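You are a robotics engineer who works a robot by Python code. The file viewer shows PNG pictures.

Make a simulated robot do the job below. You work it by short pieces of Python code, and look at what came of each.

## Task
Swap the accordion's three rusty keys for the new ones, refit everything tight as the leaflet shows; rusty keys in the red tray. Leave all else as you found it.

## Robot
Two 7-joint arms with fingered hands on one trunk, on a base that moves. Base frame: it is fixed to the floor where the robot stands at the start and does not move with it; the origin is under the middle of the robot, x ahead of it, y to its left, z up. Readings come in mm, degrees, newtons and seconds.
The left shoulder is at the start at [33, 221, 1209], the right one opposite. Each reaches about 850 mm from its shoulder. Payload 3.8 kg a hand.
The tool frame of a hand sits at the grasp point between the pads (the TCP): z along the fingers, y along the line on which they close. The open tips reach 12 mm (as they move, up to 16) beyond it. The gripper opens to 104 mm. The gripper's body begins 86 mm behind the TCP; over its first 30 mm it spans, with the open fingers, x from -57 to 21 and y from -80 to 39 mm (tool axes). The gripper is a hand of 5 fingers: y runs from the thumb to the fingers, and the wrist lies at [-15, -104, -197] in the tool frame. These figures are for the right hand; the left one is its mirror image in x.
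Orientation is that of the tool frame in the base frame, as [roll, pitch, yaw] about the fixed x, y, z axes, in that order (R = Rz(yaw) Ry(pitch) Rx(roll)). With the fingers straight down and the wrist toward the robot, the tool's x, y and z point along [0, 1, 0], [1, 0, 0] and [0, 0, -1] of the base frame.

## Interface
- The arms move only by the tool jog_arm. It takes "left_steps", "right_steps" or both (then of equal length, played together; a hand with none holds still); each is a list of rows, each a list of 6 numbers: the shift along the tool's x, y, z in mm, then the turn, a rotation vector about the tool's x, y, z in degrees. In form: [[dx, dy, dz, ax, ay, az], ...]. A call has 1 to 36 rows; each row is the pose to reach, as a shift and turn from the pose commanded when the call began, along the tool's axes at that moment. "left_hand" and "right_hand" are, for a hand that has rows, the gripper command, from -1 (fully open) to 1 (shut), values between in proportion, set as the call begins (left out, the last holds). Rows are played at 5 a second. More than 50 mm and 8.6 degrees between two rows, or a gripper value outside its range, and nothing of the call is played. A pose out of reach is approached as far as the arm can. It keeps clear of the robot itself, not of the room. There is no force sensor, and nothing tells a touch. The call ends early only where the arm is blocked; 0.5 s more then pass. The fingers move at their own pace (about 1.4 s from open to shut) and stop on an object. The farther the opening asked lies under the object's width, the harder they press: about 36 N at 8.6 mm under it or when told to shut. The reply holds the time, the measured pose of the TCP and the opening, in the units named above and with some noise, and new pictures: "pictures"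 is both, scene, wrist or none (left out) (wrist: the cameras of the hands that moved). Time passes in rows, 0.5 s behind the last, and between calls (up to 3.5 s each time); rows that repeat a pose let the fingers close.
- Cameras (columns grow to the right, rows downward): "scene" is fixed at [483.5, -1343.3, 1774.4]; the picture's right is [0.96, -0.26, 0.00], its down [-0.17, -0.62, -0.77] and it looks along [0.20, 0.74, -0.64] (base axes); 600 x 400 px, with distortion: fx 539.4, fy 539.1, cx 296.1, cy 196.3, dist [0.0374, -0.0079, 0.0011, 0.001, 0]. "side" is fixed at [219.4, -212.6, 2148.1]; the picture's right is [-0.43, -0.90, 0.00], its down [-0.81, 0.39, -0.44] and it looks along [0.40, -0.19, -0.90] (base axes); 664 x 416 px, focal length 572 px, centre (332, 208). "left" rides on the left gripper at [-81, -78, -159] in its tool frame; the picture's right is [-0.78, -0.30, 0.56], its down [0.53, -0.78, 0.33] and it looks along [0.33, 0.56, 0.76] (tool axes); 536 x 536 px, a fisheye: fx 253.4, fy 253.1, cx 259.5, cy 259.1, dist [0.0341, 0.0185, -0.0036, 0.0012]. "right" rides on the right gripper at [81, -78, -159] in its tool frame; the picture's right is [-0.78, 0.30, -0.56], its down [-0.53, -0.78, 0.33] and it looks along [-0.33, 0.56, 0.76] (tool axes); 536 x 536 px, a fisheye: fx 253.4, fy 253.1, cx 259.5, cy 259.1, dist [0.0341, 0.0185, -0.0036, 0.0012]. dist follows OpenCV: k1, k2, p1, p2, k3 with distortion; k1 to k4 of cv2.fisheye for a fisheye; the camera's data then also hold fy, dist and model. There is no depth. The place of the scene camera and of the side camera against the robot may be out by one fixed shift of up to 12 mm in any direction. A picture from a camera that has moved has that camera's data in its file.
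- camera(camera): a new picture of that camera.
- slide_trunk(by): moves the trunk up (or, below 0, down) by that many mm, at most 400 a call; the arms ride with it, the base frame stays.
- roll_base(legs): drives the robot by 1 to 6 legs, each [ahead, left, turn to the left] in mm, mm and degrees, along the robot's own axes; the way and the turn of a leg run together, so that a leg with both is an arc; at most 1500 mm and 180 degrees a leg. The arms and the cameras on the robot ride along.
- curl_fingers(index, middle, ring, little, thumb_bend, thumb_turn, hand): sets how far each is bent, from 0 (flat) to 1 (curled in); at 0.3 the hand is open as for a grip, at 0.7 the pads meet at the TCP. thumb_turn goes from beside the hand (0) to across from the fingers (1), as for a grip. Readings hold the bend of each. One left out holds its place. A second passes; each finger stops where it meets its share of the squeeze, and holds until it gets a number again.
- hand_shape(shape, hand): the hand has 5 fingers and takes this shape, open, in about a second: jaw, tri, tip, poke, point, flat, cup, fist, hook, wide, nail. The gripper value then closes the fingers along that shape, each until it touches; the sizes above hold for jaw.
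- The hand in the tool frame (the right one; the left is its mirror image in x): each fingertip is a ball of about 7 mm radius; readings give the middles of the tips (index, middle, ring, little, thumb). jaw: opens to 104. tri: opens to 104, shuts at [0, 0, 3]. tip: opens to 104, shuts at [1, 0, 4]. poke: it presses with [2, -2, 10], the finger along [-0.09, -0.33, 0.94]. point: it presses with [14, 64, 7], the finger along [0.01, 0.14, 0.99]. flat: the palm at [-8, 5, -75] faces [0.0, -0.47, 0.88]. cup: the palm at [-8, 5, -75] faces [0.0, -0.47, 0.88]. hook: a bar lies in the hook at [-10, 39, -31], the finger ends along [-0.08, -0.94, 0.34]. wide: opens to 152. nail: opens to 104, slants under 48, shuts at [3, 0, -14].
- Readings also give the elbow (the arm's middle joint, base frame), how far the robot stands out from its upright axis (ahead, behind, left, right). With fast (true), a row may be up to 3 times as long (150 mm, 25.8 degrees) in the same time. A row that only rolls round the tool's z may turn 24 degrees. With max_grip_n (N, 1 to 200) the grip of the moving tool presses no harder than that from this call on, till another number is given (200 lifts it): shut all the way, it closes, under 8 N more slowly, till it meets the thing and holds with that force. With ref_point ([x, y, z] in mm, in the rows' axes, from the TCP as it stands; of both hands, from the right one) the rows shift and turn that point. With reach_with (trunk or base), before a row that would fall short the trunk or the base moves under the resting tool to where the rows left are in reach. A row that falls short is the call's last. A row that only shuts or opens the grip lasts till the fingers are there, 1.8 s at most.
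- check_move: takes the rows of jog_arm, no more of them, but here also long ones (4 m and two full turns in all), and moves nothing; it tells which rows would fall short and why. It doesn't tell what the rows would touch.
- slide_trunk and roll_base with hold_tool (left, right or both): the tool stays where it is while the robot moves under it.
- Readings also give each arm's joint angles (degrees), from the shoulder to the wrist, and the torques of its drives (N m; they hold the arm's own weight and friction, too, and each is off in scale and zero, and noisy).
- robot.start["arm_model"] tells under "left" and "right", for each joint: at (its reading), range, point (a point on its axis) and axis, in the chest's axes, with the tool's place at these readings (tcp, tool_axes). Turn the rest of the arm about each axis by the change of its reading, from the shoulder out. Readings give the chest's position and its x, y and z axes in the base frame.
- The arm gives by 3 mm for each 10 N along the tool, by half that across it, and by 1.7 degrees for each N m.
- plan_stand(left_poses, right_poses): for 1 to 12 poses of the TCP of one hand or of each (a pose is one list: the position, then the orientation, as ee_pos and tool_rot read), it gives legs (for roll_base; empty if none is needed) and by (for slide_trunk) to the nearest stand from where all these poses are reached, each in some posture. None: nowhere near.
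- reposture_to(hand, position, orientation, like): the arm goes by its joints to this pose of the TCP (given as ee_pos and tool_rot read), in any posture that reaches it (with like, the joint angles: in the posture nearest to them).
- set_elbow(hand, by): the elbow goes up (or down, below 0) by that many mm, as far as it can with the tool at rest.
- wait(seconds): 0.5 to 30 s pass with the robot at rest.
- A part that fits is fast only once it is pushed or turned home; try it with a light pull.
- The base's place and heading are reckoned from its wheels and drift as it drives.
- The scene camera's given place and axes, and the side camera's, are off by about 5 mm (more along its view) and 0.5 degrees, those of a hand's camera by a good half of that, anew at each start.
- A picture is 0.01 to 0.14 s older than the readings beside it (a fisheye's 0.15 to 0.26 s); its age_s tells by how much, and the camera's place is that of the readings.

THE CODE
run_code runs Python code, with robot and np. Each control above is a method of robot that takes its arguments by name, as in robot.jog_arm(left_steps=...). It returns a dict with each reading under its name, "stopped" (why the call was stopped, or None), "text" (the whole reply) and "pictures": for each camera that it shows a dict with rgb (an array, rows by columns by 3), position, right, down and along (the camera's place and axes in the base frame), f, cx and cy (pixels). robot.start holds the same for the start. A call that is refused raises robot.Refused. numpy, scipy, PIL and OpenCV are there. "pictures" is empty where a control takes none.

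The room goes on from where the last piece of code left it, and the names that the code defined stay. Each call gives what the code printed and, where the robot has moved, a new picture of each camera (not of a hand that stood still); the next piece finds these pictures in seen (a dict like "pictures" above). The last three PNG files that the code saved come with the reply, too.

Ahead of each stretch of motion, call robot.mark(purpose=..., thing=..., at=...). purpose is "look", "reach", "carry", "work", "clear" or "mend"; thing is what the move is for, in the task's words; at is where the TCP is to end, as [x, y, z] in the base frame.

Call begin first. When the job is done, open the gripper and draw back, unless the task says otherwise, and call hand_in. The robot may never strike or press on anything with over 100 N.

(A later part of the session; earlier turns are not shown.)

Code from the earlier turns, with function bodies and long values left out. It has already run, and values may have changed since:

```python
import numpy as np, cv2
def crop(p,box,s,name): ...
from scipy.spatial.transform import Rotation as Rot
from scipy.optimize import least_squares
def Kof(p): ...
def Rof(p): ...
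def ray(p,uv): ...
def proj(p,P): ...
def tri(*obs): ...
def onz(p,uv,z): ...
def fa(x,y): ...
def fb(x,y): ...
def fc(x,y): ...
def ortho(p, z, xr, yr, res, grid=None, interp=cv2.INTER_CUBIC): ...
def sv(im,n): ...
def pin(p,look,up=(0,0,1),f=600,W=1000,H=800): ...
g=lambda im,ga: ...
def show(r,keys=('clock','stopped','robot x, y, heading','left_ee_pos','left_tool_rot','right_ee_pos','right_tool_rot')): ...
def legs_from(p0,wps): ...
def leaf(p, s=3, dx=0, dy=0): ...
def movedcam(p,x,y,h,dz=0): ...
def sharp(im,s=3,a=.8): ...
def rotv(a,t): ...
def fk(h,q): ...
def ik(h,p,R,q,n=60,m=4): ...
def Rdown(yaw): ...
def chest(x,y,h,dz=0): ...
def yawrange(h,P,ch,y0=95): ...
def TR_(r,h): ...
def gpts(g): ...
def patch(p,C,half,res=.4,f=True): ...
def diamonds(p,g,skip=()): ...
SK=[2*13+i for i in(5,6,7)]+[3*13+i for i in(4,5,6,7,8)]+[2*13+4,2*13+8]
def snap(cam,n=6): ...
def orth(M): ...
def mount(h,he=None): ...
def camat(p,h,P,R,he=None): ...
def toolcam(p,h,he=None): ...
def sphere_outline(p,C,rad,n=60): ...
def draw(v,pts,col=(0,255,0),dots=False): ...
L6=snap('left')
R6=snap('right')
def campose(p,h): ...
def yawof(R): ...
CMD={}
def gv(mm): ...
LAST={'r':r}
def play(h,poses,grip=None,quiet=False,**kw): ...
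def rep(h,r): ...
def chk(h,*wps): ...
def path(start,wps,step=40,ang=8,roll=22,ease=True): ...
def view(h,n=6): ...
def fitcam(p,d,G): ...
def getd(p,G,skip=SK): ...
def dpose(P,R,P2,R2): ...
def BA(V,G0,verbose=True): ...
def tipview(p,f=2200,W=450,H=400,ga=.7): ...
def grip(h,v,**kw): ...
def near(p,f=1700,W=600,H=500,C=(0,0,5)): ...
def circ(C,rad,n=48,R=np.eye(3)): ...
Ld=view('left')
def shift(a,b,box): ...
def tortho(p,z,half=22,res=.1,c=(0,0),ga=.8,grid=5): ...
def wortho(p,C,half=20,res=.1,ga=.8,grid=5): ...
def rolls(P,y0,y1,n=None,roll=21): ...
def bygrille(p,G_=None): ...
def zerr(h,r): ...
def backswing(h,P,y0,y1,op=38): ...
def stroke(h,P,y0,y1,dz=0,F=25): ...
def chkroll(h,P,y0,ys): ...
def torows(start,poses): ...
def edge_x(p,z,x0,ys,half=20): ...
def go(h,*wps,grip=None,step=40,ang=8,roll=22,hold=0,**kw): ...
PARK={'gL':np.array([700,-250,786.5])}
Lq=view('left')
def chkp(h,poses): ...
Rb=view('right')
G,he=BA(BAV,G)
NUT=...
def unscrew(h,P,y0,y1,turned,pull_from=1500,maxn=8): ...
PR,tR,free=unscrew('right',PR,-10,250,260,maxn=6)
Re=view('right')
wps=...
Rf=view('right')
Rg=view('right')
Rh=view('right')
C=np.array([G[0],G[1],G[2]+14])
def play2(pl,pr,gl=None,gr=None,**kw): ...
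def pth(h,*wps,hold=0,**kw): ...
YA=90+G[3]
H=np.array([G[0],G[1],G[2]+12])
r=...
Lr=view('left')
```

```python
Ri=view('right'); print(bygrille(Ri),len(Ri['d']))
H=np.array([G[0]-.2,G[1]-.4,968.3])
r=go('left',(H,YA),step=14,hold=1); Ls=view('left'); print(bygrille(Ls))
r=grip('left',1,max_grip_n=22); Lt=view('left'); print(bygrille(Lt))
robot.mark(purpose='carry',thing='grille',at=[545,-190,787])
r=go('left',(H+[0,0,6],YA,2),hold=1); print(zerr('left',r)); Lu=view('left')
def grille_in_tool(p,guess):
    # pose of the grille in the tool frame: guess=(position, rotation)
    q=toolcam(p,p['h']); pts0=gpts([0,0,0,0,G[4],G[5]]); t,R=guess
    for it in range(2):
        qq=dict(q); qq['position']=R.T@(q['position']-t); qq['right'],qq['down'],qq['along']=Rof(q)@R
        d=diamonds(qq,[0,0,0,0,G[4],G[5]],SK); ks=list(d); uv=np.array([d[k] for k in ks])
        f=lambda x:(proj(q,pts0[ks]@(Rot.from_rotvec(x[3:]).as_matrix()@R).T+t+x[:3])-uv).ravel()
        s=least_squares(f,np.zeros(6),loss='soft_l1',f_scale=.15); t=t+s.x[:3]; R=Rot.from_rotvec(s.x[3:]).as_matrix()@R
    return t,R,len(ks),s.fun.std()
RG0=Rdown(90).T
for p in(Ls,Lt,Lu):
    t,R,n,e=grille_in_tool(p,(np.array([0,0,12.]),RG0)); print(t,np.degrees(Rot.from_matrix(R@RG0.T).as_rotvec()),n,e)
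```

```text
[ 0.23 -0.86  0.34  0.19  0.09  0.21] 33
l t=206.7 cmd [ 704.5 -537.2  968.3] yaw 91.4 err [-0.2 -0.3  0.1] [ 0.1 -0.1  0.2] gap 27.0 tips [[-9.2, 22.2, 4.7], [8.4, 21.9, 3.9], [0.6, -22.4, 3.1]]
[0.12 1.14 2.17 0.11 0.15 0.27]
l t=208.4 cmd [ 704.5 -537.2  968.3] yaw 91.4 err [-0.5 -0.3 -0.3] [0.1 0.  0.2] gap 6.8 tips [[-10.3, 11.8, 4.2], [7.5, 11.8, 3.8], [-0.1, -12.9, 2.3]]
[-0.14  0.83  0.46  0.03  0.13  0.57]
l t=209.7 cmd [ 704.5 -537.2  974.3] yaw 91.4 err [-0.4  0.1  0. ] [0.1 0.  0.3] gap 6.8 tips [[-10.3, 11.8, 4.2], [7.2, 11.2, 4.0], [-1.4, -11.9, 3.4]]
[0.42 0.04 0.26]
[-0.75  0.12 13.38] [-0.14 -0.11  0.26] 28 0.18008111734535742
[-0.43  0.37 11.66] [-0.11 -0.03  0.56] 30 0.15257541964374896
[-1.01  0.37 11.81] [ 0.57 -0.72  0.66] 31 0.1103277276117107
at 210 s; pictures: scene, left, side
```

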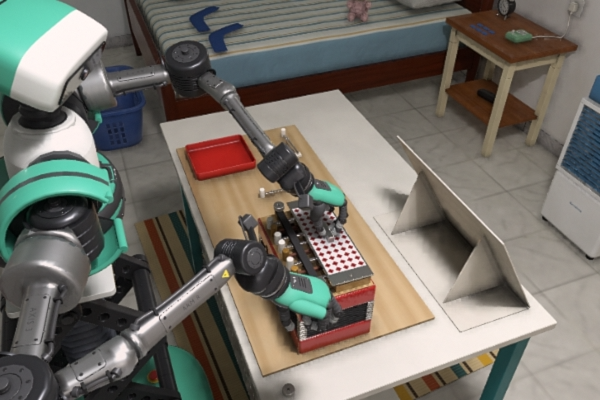

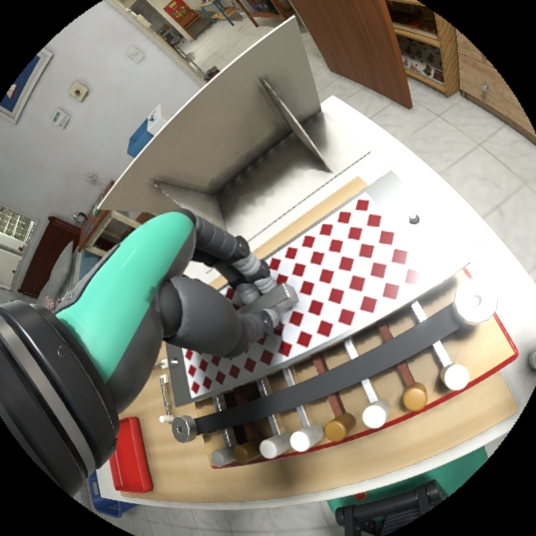

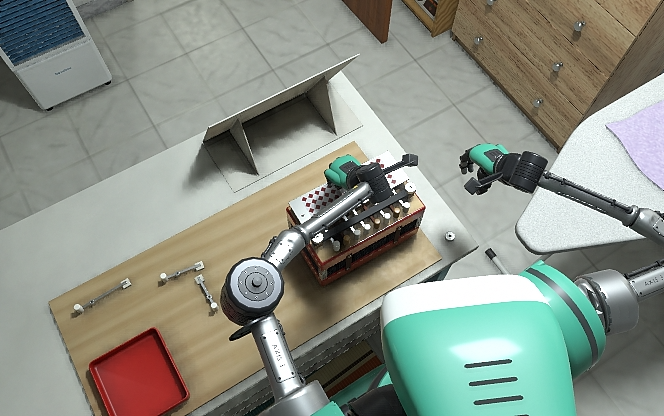

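```python
wps=((H+[0,0,16],YA,4),(H+[0,0,50],YA,17))
r=go('left',*wps,hold=2); Lv=view('left'); Rj=view('right')
Lv['q']=camat(Lv,'left',*Lv['cmd']); Rj['q']=camat(Rj,'right',*Ri['tool'])
print(grille_in_tool(Lv,(np.array([0,0,12.]),RG0))[0])
wps=(((660,-380,1020),YA),((580,-200,1000),YA),((555,-190,930),YA),((555,-190,810),YA))
chkp('left',path(CMD['left'],wps,step=200,ease=False))
sv(pin(Rj['q'],(700,-580,975),f=1300,W=1200,H=700)['rgb'],'a.png')
r=go('left',*wps,hold=2); Lw=view('left'); print(r['left_joint angles'],r['left_elbow'])
t,R,n,e=grille_in_tool(Lw,(np.array([0,0,12.]),RG0)); print(t,np.degrees(Rot.from_matrix(R@RG0.T).as_rotvec()),n,e)
```

```text
l t=211.3 cmd [ 704.5 -537.2 1018.3] yaw 91.4 err [-0.8 -0.4  1.3] [0.1 0.  0.2] gap 6.7 tips [[-10.3, 11.8, 4.2], [7.2, 12.1, 3.8], [0.3, -12.6, 3.8]]
[-0.94  0.38 11.83]
every row is in reach
l t=215.0 cmd [ 555. -190.  810.] yaw 91.4 err [0.5 0.2 1. ] [0.1 0.  0.2] gap 6.4 tips [[-10.3, 11.8, 4.2], [6.3, 11.6, 3.8], [-0.9, -12.4, 2.5]]
[84.5, 69.0, -121.6, 128.7, 15.9, -54.4, 90.8] [310.6, 68.0, 1172.7]
[-0.92  0.48 11.8 ] [ 0.24 -0.82  1.76] 32 0.0849107240376953
at 215 s; pictures: scene, left, side, a.png
```

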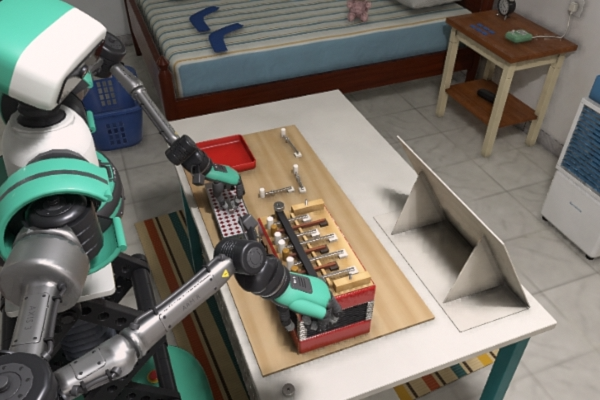

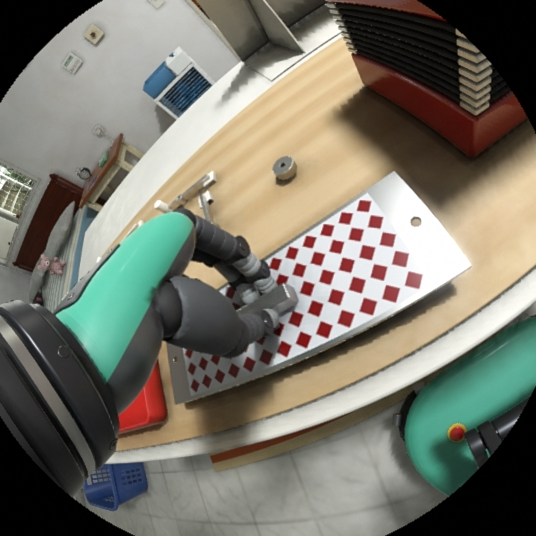

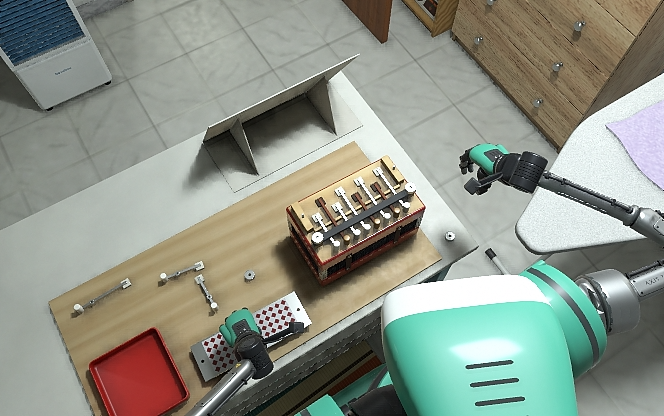

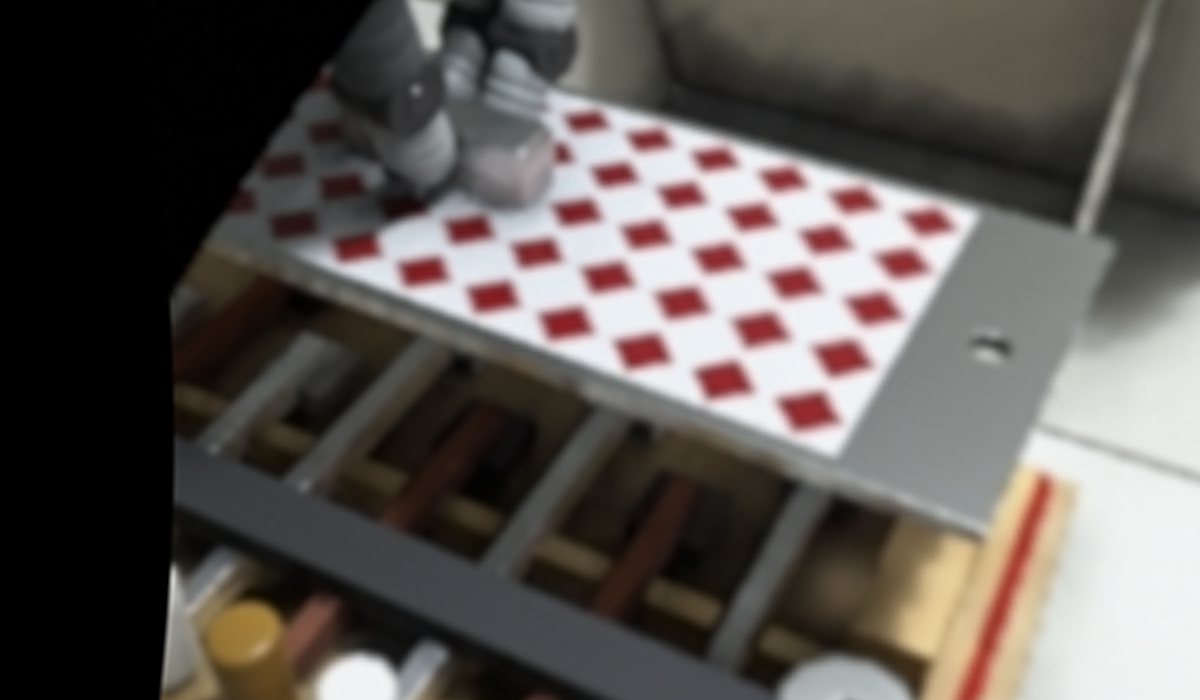

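```python
r=go('left',((555,-190,792),YA,18),((555,-190,784),YA,3),hold=1); print(zerr('left',r)); Lx=view('left')
t,R,n,e=grille_in_tool(Lx,(np.array([0,0,12.]),RG0)); print(t,np.degrees(Rot.from_matrix(R@RG0.T).as_rotvec()),n,e)
robot.mark(purpose='clear',thing='grille',at=[555,-190,830])
r=grip('left',gv(40)); print(zerr('left',r)); Ly=view('left')
t,R,n,e=grille_in_tool(Ly,(np.array([0,0,12.]),RG0)); print(t,np.degrees(Rot.from_matrix(R@RG0.T).as_rotvec()),n,e)
PARK['grille']=np.array([555,-190,784.])
PB=NUT['bL']+[0,0,-1.9]
ps=pth('left',((555,-190,820),YA,18),((590,-260,1000),50),((625,-390,1015),-10),(PB+[0,0,28],-60),step=200,ang=40,ease=False)
chkp('left',ps+[(PB,Rdown(y)) for y in range(-60,-111,-10)])
chkp('left',ps+[(PB,Rdown(y)) for y in list(range(-60,150,30))+list(range(150,241,10))])
```

```text
l t=216.2 cmd [ 555. -190.  784.] yaw 91.4 err [ 1.2 -0.3  3. ] [-0.1 -0.4  0.2] gap 6.4 tips [[-8.9, 9.9, 4.0], [7.4, 11.4, 2.6], [-0.9, -12.4, 2.5]]
[0.5  0.03 3.53]
[-0.74  0.38 11.16] [-0.09  0.17  1.74] 32 0.09932707676569562
l t=217.9 cmd [ 555. -190.  784.] yaw 91.4 err [0.6 0.7 0.9] [ 0.  -0.1  0.2] gap 41.0 tips [[-8.9, 26.6, 4.2], [8.2, 27.1, 4.1], [-0.2, -28.8, 3.4]]
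[-0.14 -0.19  0.89]
[-0.68  1.1   8.35] [-0.27  0.12  1.75] 28 0.2405699831349781
every row is in reach
left hand would fall short: row 24, 25 (row 24: joint 3, 7 at its end (1 is at the shoulder); short by 2.0 mm and 11.0 degrees; another posture of the arm reaches the last pose; with reach_with the robot looks for a place from which the rows are in reach)
at 218 s; pictures: scene, left, side
```

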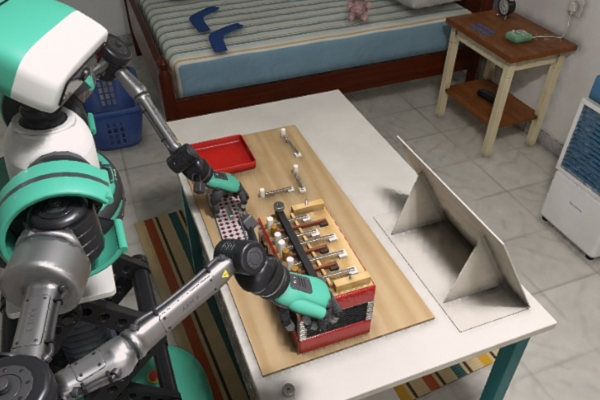

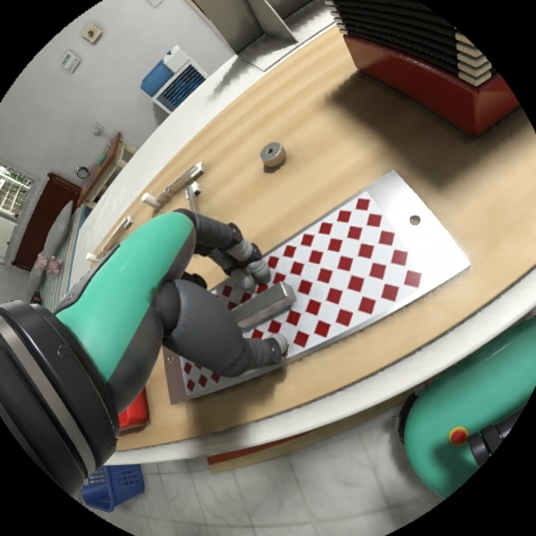

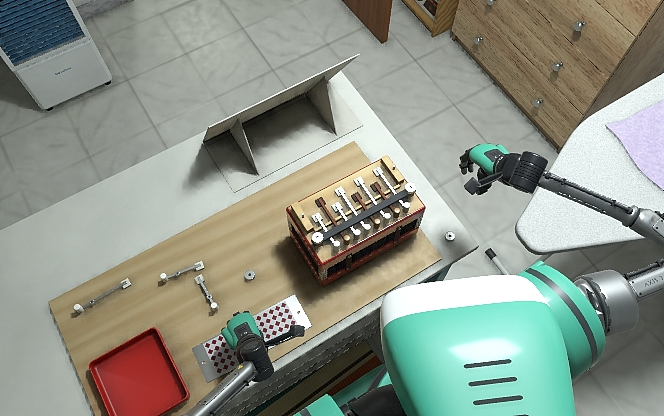

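```python
CMD['left']=(CMD['left'][0]+[0,0,.8],CMD['left'][1])
ca,sa=np.cos(np.radians(G[3])),np.sin(np.radians(G[3]))
def A(u,v,z): return np.array([G[0]+ca*u-sa*v,G[1]+sa*u+ca*v,z])
def aortho(p,z,ur,vr,res=.2,grid=10,ga=.85):
    q=dict(p); Rz=Rot.from_euler('z',G[3],degrees=True).as_matrix()
    q['position']=Rz.T@(p['position']-[G[0],G[1],0]); q['right'],q['down'],q['along']=Rof(p)@Rz
    return g(ortho(q,z,ur,vr,res,grid),ga)
sv(np.vstack([aortho(p['q'],964,(-118,-55),(-145,145),.2) for p in (Lr,L6,Ld,Ri)]),'a.png')
```

```text
at 218 s; pictures: a.png
```

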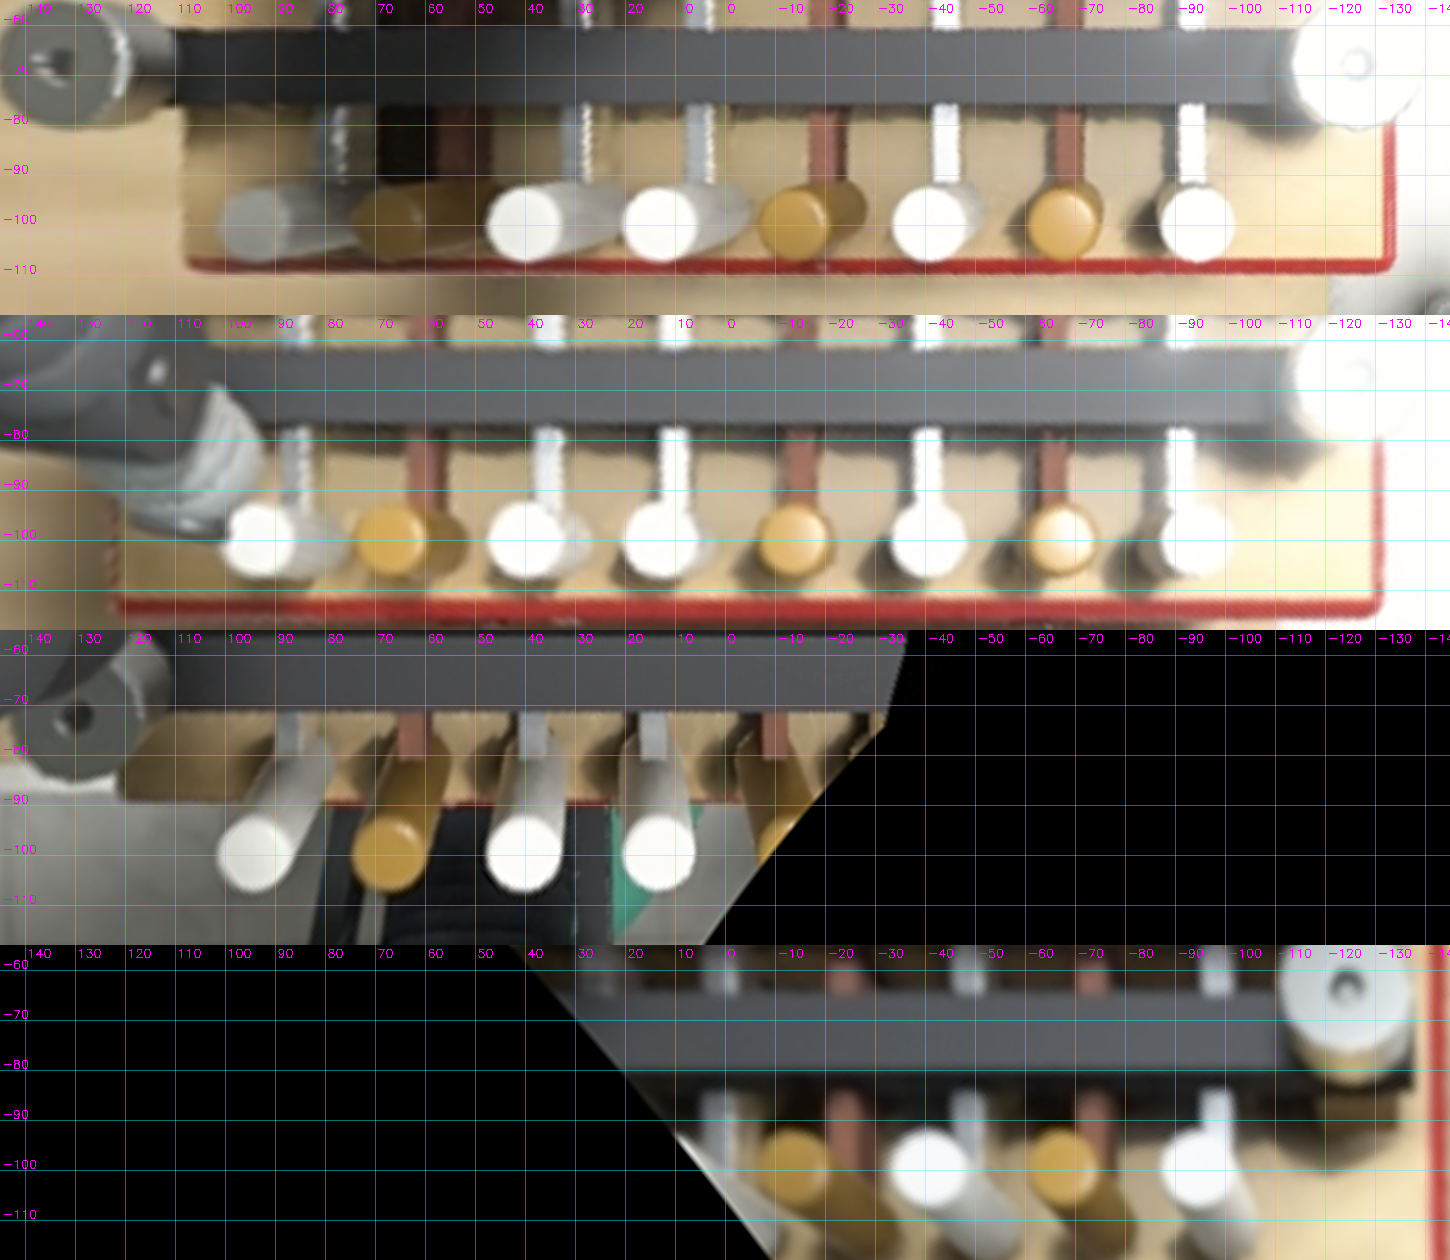

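```python
NUT=dict(gL=A(0,124.9,970.3),gR=A(0,-124.9,970.3),bL=A(-68,124.9,970.3),bR=A(-68,-124.9,970.3)); print(NUT)
PB=NUT['bL']+[-.3,.3,-2.0]
robot.mark(purpose='reach',thing='left bar nut',at=PB.tolist())
r=go('left',((555,-190,820),YA,18),((590,-260,1000),50),((625,-390,1015),-10),(PB+[0,0,24],-65),grip=gv(37),hold=2); Lz=view('left')
print(r['left_joint angles'],r['left_elbow'])
sv(tortho(Lz,CMD['left'][0][2]-970.3),'a.png')
```

```text
{'gL': array([ 701.61, -411.95,  970.3 ]), 'gR': array([ 707.71, -661.68,  970.3 ]), 'bL': array([ 633.63, -413.61,  970.3 ]), 'bR': array([ 639.73, -663.33,  970.3 ])}
l t=223.2 cmd [ 633.3 -413.3  992.3] yaw -65.0 err [-1.4 -0.2 -0.7] [ 0.2  0.2 -0.1] gap 37.6 tips [[-7.7, 25.5, 3.9], [8.8, 25.3, 4.0], [0.2, -27.1, 3.5]]
[95.1, 10.6, -94.9, 61.5, 128.1, -97.3, -106.0] [491.7, -159.3, 1210.1]
at 223 s; pictures: scene, left, side, a.png
```

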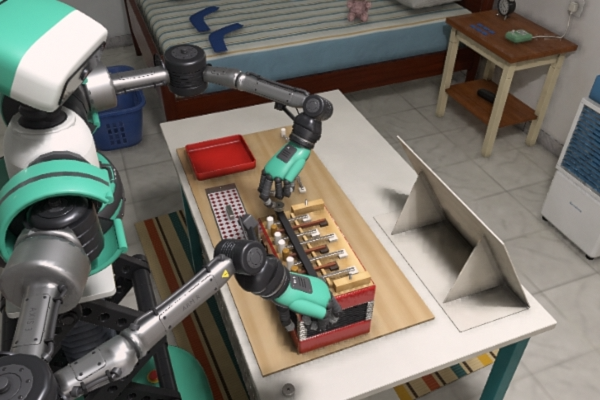

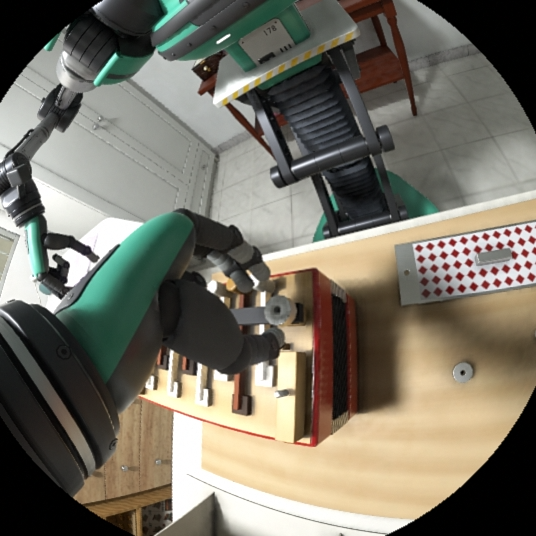

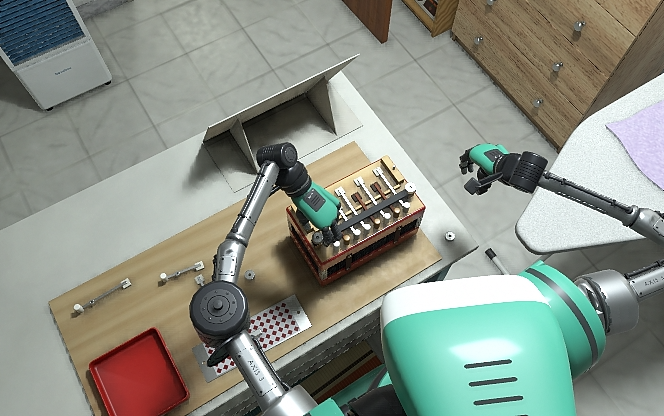

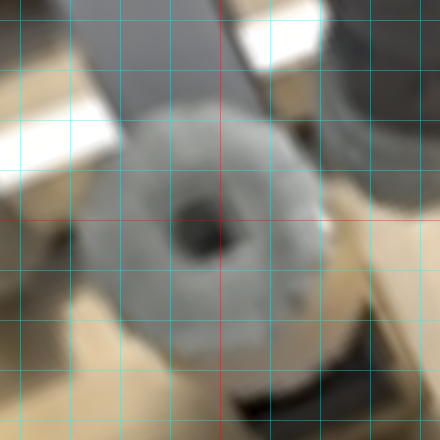

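```python
PB=PB+[-.5,.2,0]
r=go('left',(PB,-65),step=12,hold=2); L10=view('left')
robot.mark(purpose='work',thing='left bar nut',at=PB.tolist())
r=stroke('left',PB,-65,195); rep('left',r); print(zerr('left',r),r['left_joint angles'],r['left_elbow'])
r=grip('left',gv(36)); L11=view('left'); print(zerr('left',r))
sv(np.hstack([tortho(L10,-2),tortho(L11,-2.7)]),'a.png')
```

```text
l t=224.5 cmd [ 632.8 -413.1  968.3] yaw -65.0 err [-0.1 -1.1 -0.1] [0.2 0.2 0. ] gap 37.6 tips [[-7.7, 25.5, 3.9], [8.8, 25.3, 4.0], [0.2, -27.1, 3.5]]
l t=229.2 cmd [ 632.8 -413.1  968.3] yaw -165.0 err [-0.  -1.1  0.2] [ 0.2  0.1 -0.2] gap 15.1 tips [[-7.0, 13.1, 3.7], [10.1, 12.5, 2.7], [-2.5, -16.9, 2.5]]
[ 0.04 -0.14  0.57] [99.1, -3.6, -104.1, 68.1, 94.4, -115.3, 171.3] [493.2, -233.4, 1227.1]
l t=230.7 cmd [ 632.8 -413.1  968.3] yaw -165.0 err [-0.7  0.9  0. ] [ 0.1  0.3 -0.2] gap 38.0 tips [[-8.7, 24.8, 3.6], [9.7, 25.3, 4.6], [-0.2, -25.9, 1.6]]
[-0.89  0.53  0.06]
at 231 s; pictures: scene, left, side, a.png
```

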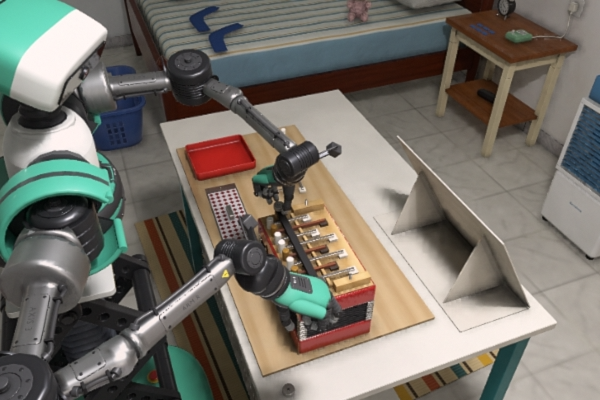

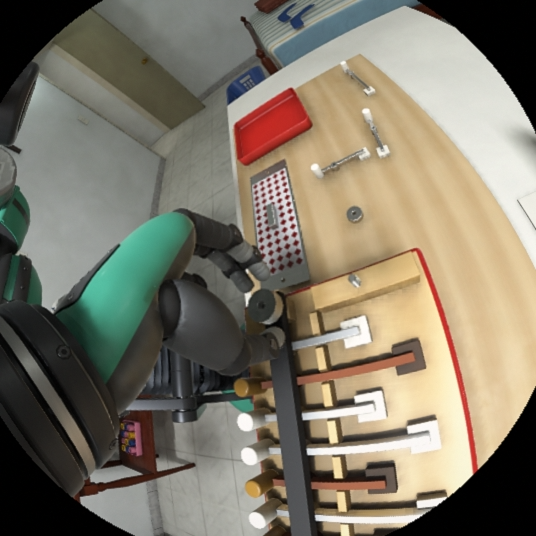

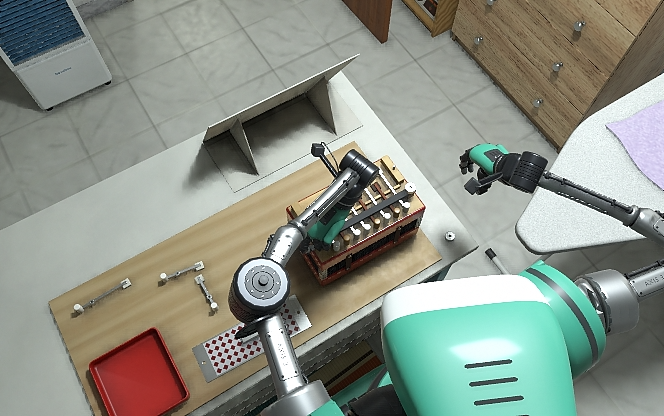

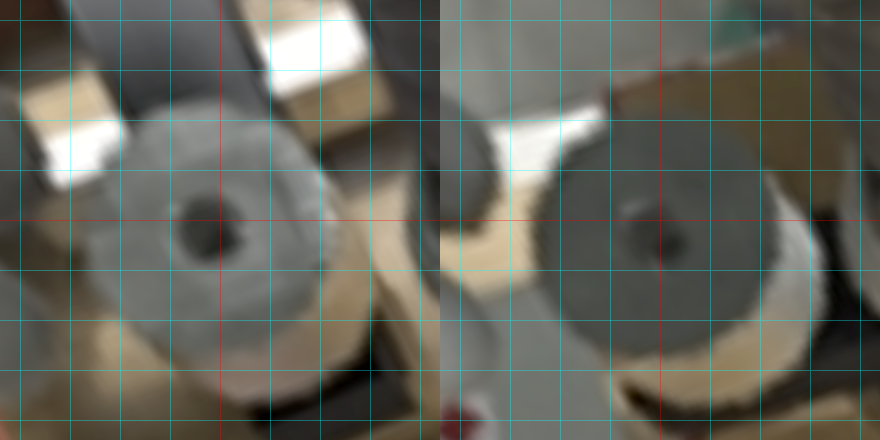

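```python
def backswing(h,P,y0,y1,op=36):
    y0=yawof(CMD[h][1])+360*round((y0-yawof(CMD[h][1]))/360)
    s=np.sign(y1-y0)
    return play(h,[CMD[h],(P,Rdown(y0+5*s))]+rolls(P,y0+5*s,y1),grip=gv(op),quiet=True)
PB,tL,free=unscrew('left',PB,-72,188,260,maxn=7); print(free)
L12=view('left'); sv(np.hstack([tortho(L12,-2)]),'a.png')
```

```text
520 239.1 [-1.36 -0.24  1.22] 14.7 [-0.2, -16.6, 2.4] None [99.1, -2.1, -102.8, 72.5, 90.2, -115.2, 167.4]
780 248.0 [-0.89 -0.57  0.27] 14.7 [1.4, -16.9, 2.2] None [99.1, -2.4, -103.2, 72.0, 90.4, -115.1, 167.1]
1040 256.8 [-0.04 -0.32 -0.67] 15.4 [1.1, -16.8, 2.2] None [99.6, -2.5, -103.3, 71.9, 90.7, -115.2, 166.9]
1300 265.6 [-2.36 -0.43  0.39] 13.0 [-1.2, -16.2, 3.1] None [98.8, -2.2, -103.0, 72.1, 90.2, -115.0, 167.0]
1560 275.1 [-0.91 -0.08 -0.35] 14.8 [0.3, -16.8, 2.9] None [100.3, -2.4, -103.3, 72.0, 91.8, -115.3, 166.7]
True
at 275 s; pictures: scene, left, side, a.png
```

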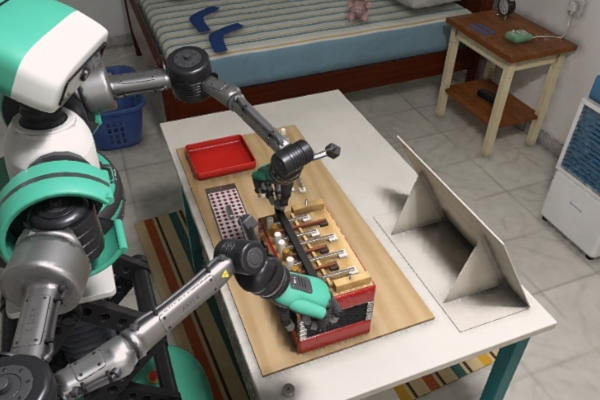

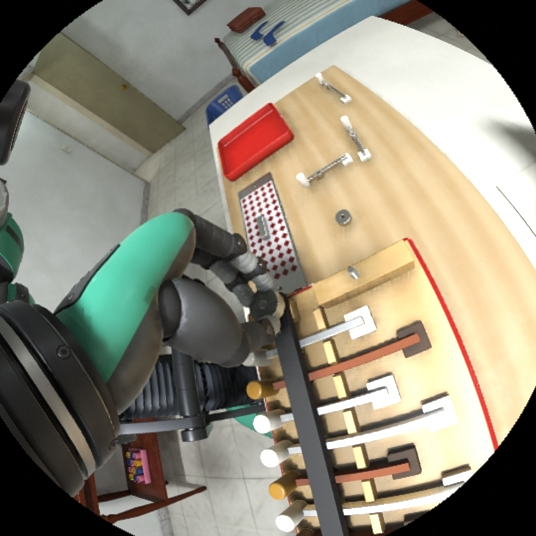

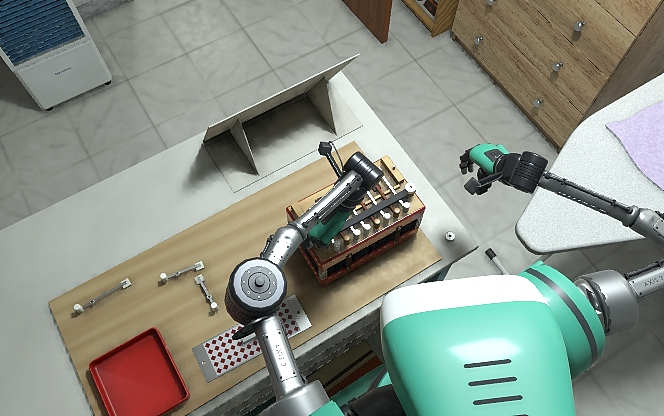

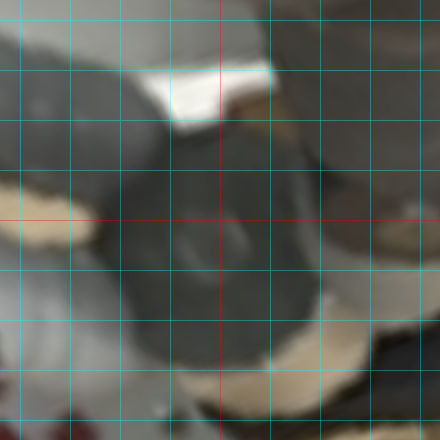

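```python
robot.mark(purpose='carry',thing='left bar nut',at=[765,-265,784])
r=go('left',(PB+[0,0,12],188,5),(PB+[0,0,32],186,12),hold=1); L13=view('left')
r=go('left',((680,-370,1010),150),((750,-280,990),95),((765,-265,900),70),((765,-265,797),60),((765,-265,784.5),60,5),hold=1); print(zerr('left',r)); L14=view('left')
robot.mark(purpose='clear',thing='left bar nut',at=[700,-300,1020])
r=grip('left',gv(40)); L15=view('left'); print(zerr('left',r))
PARK['bL']=np.array([765,-265,784.5])
sv(np.hstack([tortho(p,-2) for p in(L13,L14,L15)]),'a.png')
PB2=NUT['bR']+[0,0,-2.0]
ps=pth('right',((610,-720,1020),30),(PB2+[0,0,24],-10),step=200,ang=40,ease=False)
chkp('right',ps+[(PB2,Rdown(y)) for y in range(-10,-61,-10)])
chkp('right',ps+[(PB2,Rdown(y)) for y in list(range(-10,200,30))+list(range(200,301,10))])
```

```text
l t=276.5 cmd [ 632.8 -413.1 1003.7] yaw -174.0 err [0.9 0.8 0.2] [0.1 0.1 0.2] gap 14.6 tips [[-8.8, 14.2, 4.9], [7.6, 13.6, 2.8], [1.0, -15.4, 1.8]]
l t=281.4 cmd [ 765.  -265.   784.5] yaw 60.0 err [ 0.1 -0.4 -1.3] [ 0.1 -0.1  0. ] gap 15.4 tips [[-10.3, 14.2, 4.2], [7.1, 11.6, 3.6], [-0.3, -16.6, 1.7]]
[ 0.56  0.26 -0.55]
l t=283.1 cmd [ 765.  -265.   784.5] yaw 60.0 err [ 0.1 -0.3 -1.5] [ 0.1 -0.1  0. ] gap 40.7 tips [[-9.1, 27.1, 3.6], [8.6, 27.0, 2.3], [-0.2, -28.1, 2.7]]
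[ 0.67  0.13 -0.38]
right hand would fall short: row 8, 9 (row 8: joint 3, 7 at its end (1 is at the shoulder); short by 1.0 mm and 10.0 degrees; another posture of the arm reaches the last pose; with reach_with the robot looks for a place from which the rows are in reach)
every row is in reach
at 283 s; pictures: scene, left, side, a.png
```

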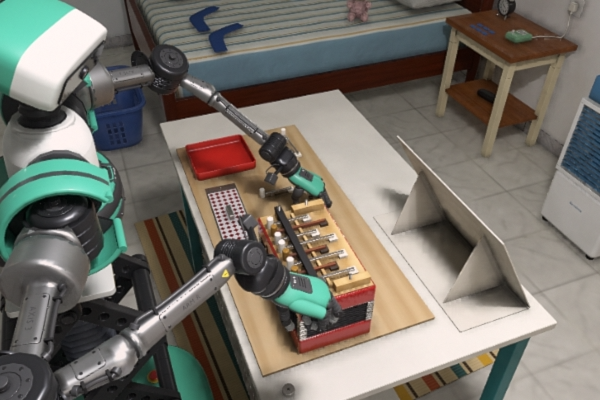

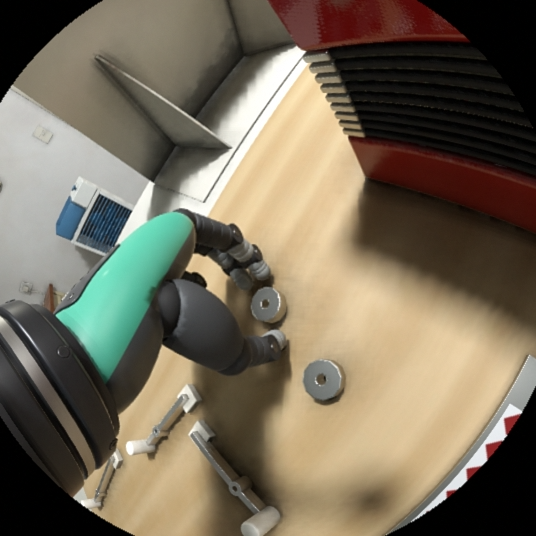

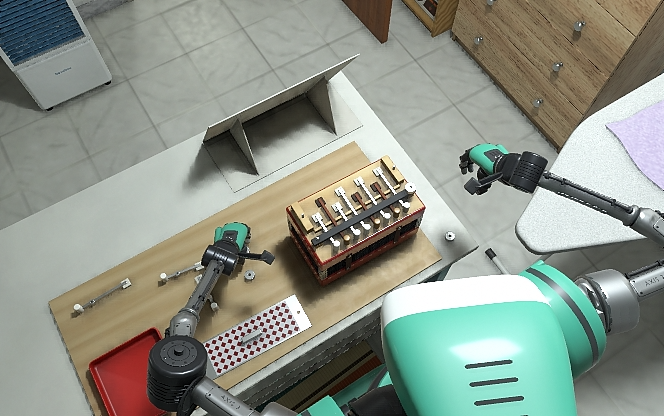

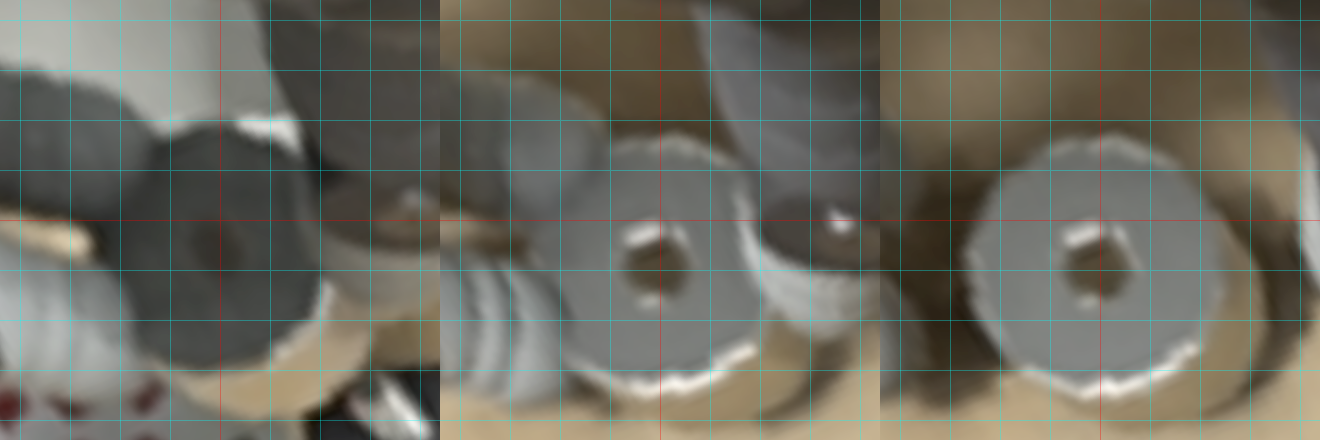

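```python
robot.mark(purpose='reach',thing='right bar nut',at=PB2.tolist())
r=play2(pth('left',((765,-265,820),60,18),((730,-270,950),75),((670,-300,1030),91.4),hold=2),pth('right',((610,-720,1020),30),(PB2+[0,0,24],-10),hold=2),gr=gv(37))
Rk=view('right'); L16=view('left')
r=go('right',(PB2,-10),step=12,hold=2); Rl=view('right')
sv(np.hstack([tortho(Rk,22),tortho(Rl,-2)]),'a.png')
```

```text
l t=286.3 cmd [ 670. -300. 1030.] yaw 91.4 err [-2.5 -1.7 -0.9] [-0.   0.1  0. ] gap 41.0 tips [[-9.1, 27.1, 3.6], [8.6, 27.0, 2.3], [-0.2, -28.1, 2.7]]
r t=286.3 cmd [ 639.7 -663.3  992.3] yaw -10.0 err [-1.6 -1.3  0.9] [-0.1  0.1  0.2] gap 36.8 tips [[7.7, 25.2, 4.2], [-7.4, 26.3, 4.2], [-0.7, -26.7, 3.2]]
r t=287.5 cmd [ 639.7 -663.3  968.3] yaw -10.0 err [ 1.4 -0.2  0. ] [0.  0.1 0.3] gap 36.8 tips [[7.7, 25.2, 4.2], [-7.4, 26.3, 4.2], [-0.7, -26.7, 3.2]]
at 287 s; pictures: scene, right, left, side, a.png
```

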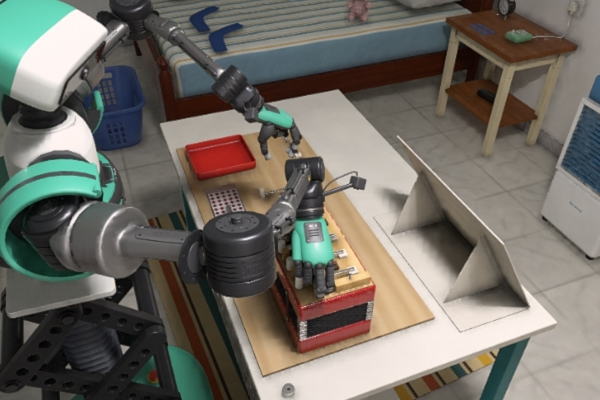

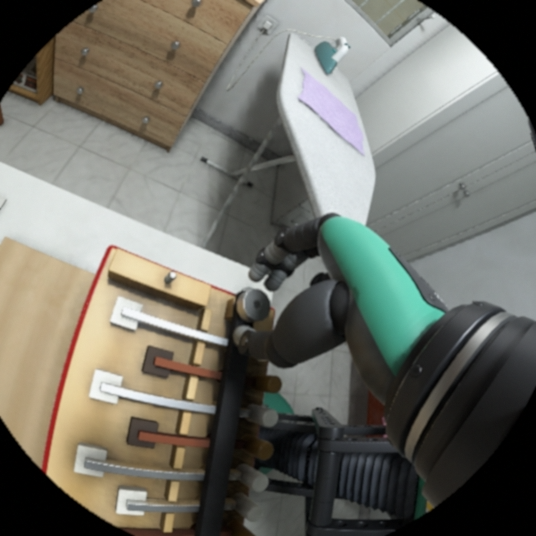

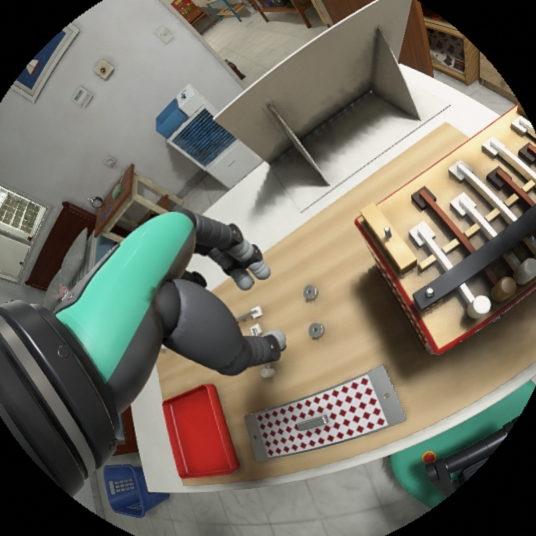

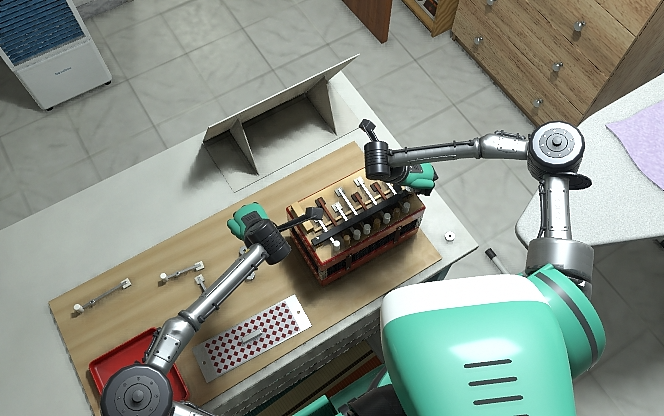

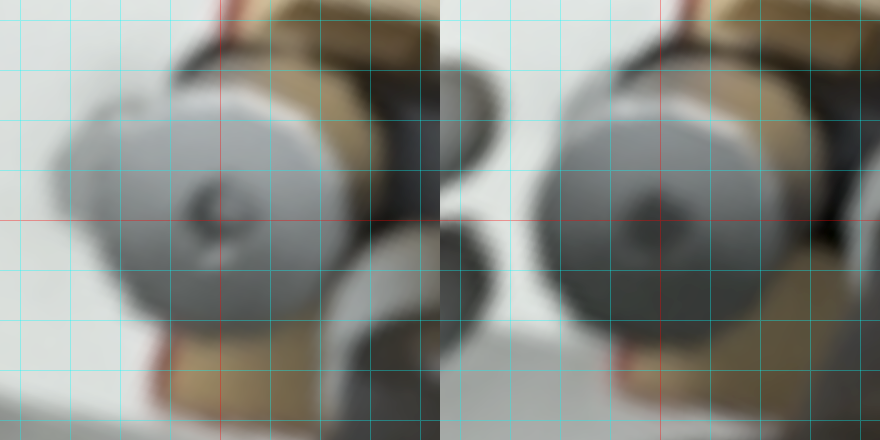

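```python
robot.mark(purpose='work',thing='right bar nut',at=PB2.tolist())
r=stroke('right',PB2,-10,250); print(zerr('right',r),r['stopped'],r['right_joint angles'])
if not r['stopped']:
    PB2,tR2,free=unscrew('right',PB2,-10,250,260,maxn=7); print(free)
Rm=view('right'); sv(tortho(Rm,-2),'a.png')
```

```text
[-0.95 -1.85  0.19] None [104.0, 47.1, -112.0, 77.4, 128.3, -100.8, -129.9]
520 300.3 [-0.38  0.87  0.57] 13.8 [0.0, -16.5, 1.9] None [104.3, 46.5, -112.9, 77.0, 128.8, -100.7, -130.3]
780 309.0 [ 0.12  0.42 -0.07] 15.3 [2.6, -15.4, 2.6] None [105.0, 46.5, -114.0, 77.1, 129.5, -100.0, -130.4]
1040 317.9 [-0.14 -0.88  1.08] 13.2 [2.9, -16.1, 3.4] None [105.9, 46.7, -114.3, 77.5, 129.7, -100.3, -130.2]
1300 327.0 [0.4  1.75 0.79] 13.8 [0.3, -16.7, 3.5] None [106.3, 46.6, -114.3, 77.6, 129.9, -100.4, -130.0]
1560 336.8 [-0.22 -0.26 -0.16] 14.1 [-2.4, -16.1, 2.1] None [106.3, 46.7, -114.2, 77.7, 129.8, -100.7, -129.5]
True
at 337 s; pictures: scene, right, side, a.png
```

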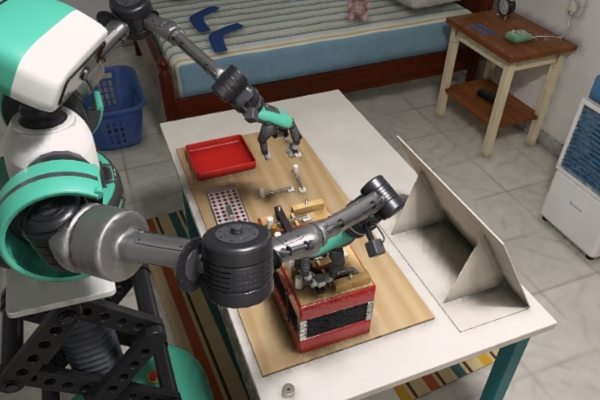

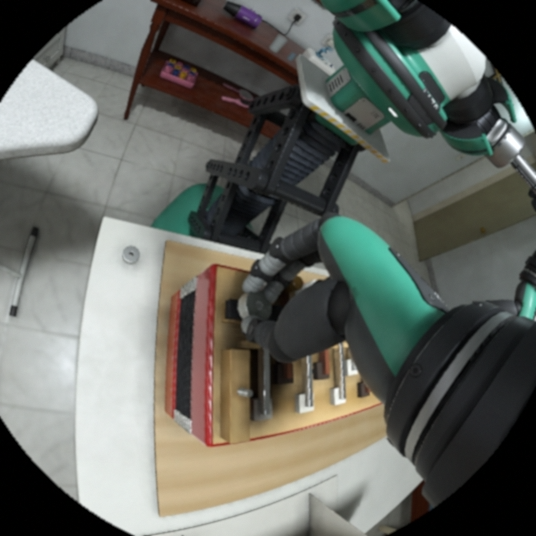

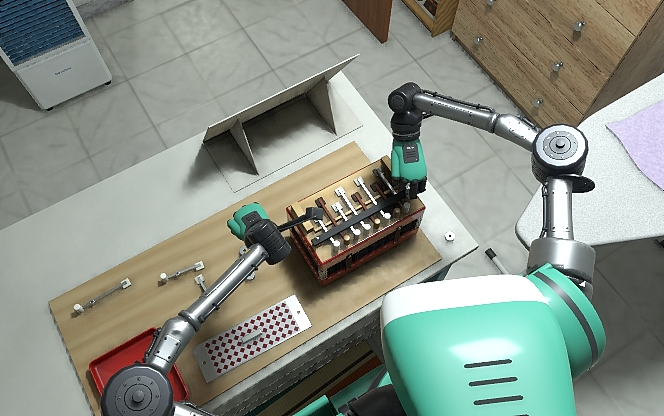

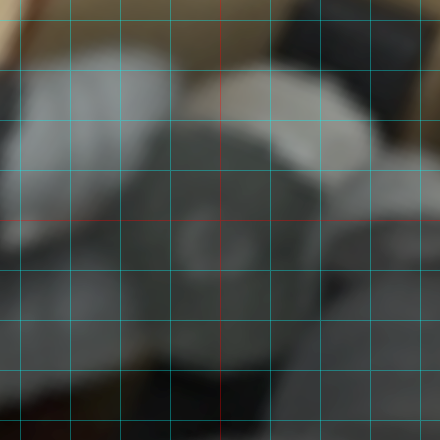

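```python
robot.mark(purpose='carry',thing='right bar nut',at=[620,-757,777])
r=go('right',(PB2+[0,0,12],250,5),(PB2+[0,0,32],248,12),((635,-730,1010),190),((622,-760,985),130),((620,-757,900),100),((620,-757,790),95),((620,-757,777),95,5),hold=1); print(zerr('right',r)); Rn=view('right')
robot.mark(purpose='clear',thing='right bar nut',at=[620,-757,810])
r=grip('right',gv(40)); Ro=view('right'); print(zerr('right',r))
PARK['bR']=np.array([620,-757,777.])
sv(np.hstack([tortho(p,-2) for p in(Rm,Rn,Ro)]),'a.png')
for p in(L11,L13,L16,Lz,L10,L12): p['q']=camat(p,'left',*p['cmd'])
for p in(Rk,Rl): p['q']=camat(p,'right',*p['cmd'])
sv(pin(L11['q'],A(-40,55,945),f=1300,W=1400,H=900)['rgb'],'b.png')
sv(pin(L16['q'],A(-50,80,945),f=1700,W=1400,H=900)['rgb'],'c.png')
```

```text
r t=343.5 cmd [ 620. -757.  777.] yaw 95.0 err [ 0.3 -1.4  0.3] [-0.1  0.1  0.3] gap 12.1 tips [[10.5, 10.3, 3.3], [-8.8, 14.6, 4.3], [0.8, -15.5, 3.1]]
[-0.76 -1.45  0.22]
r t=345.2 cmd [ 620. -757.  777.] yaw 95.0 err [ 0.3 -1.4  0.4] [-0.1  0.1  0.3] gap 42.1 tips [[8.6, 28.6, 3.2], [-8.5, 27.2, 2.0], [0.4, -27.6, 3.0]]
[-0.76 -1.47  0.31]
at 345 s; pictures: scene, right, side, a.png, b.png, c.png
```

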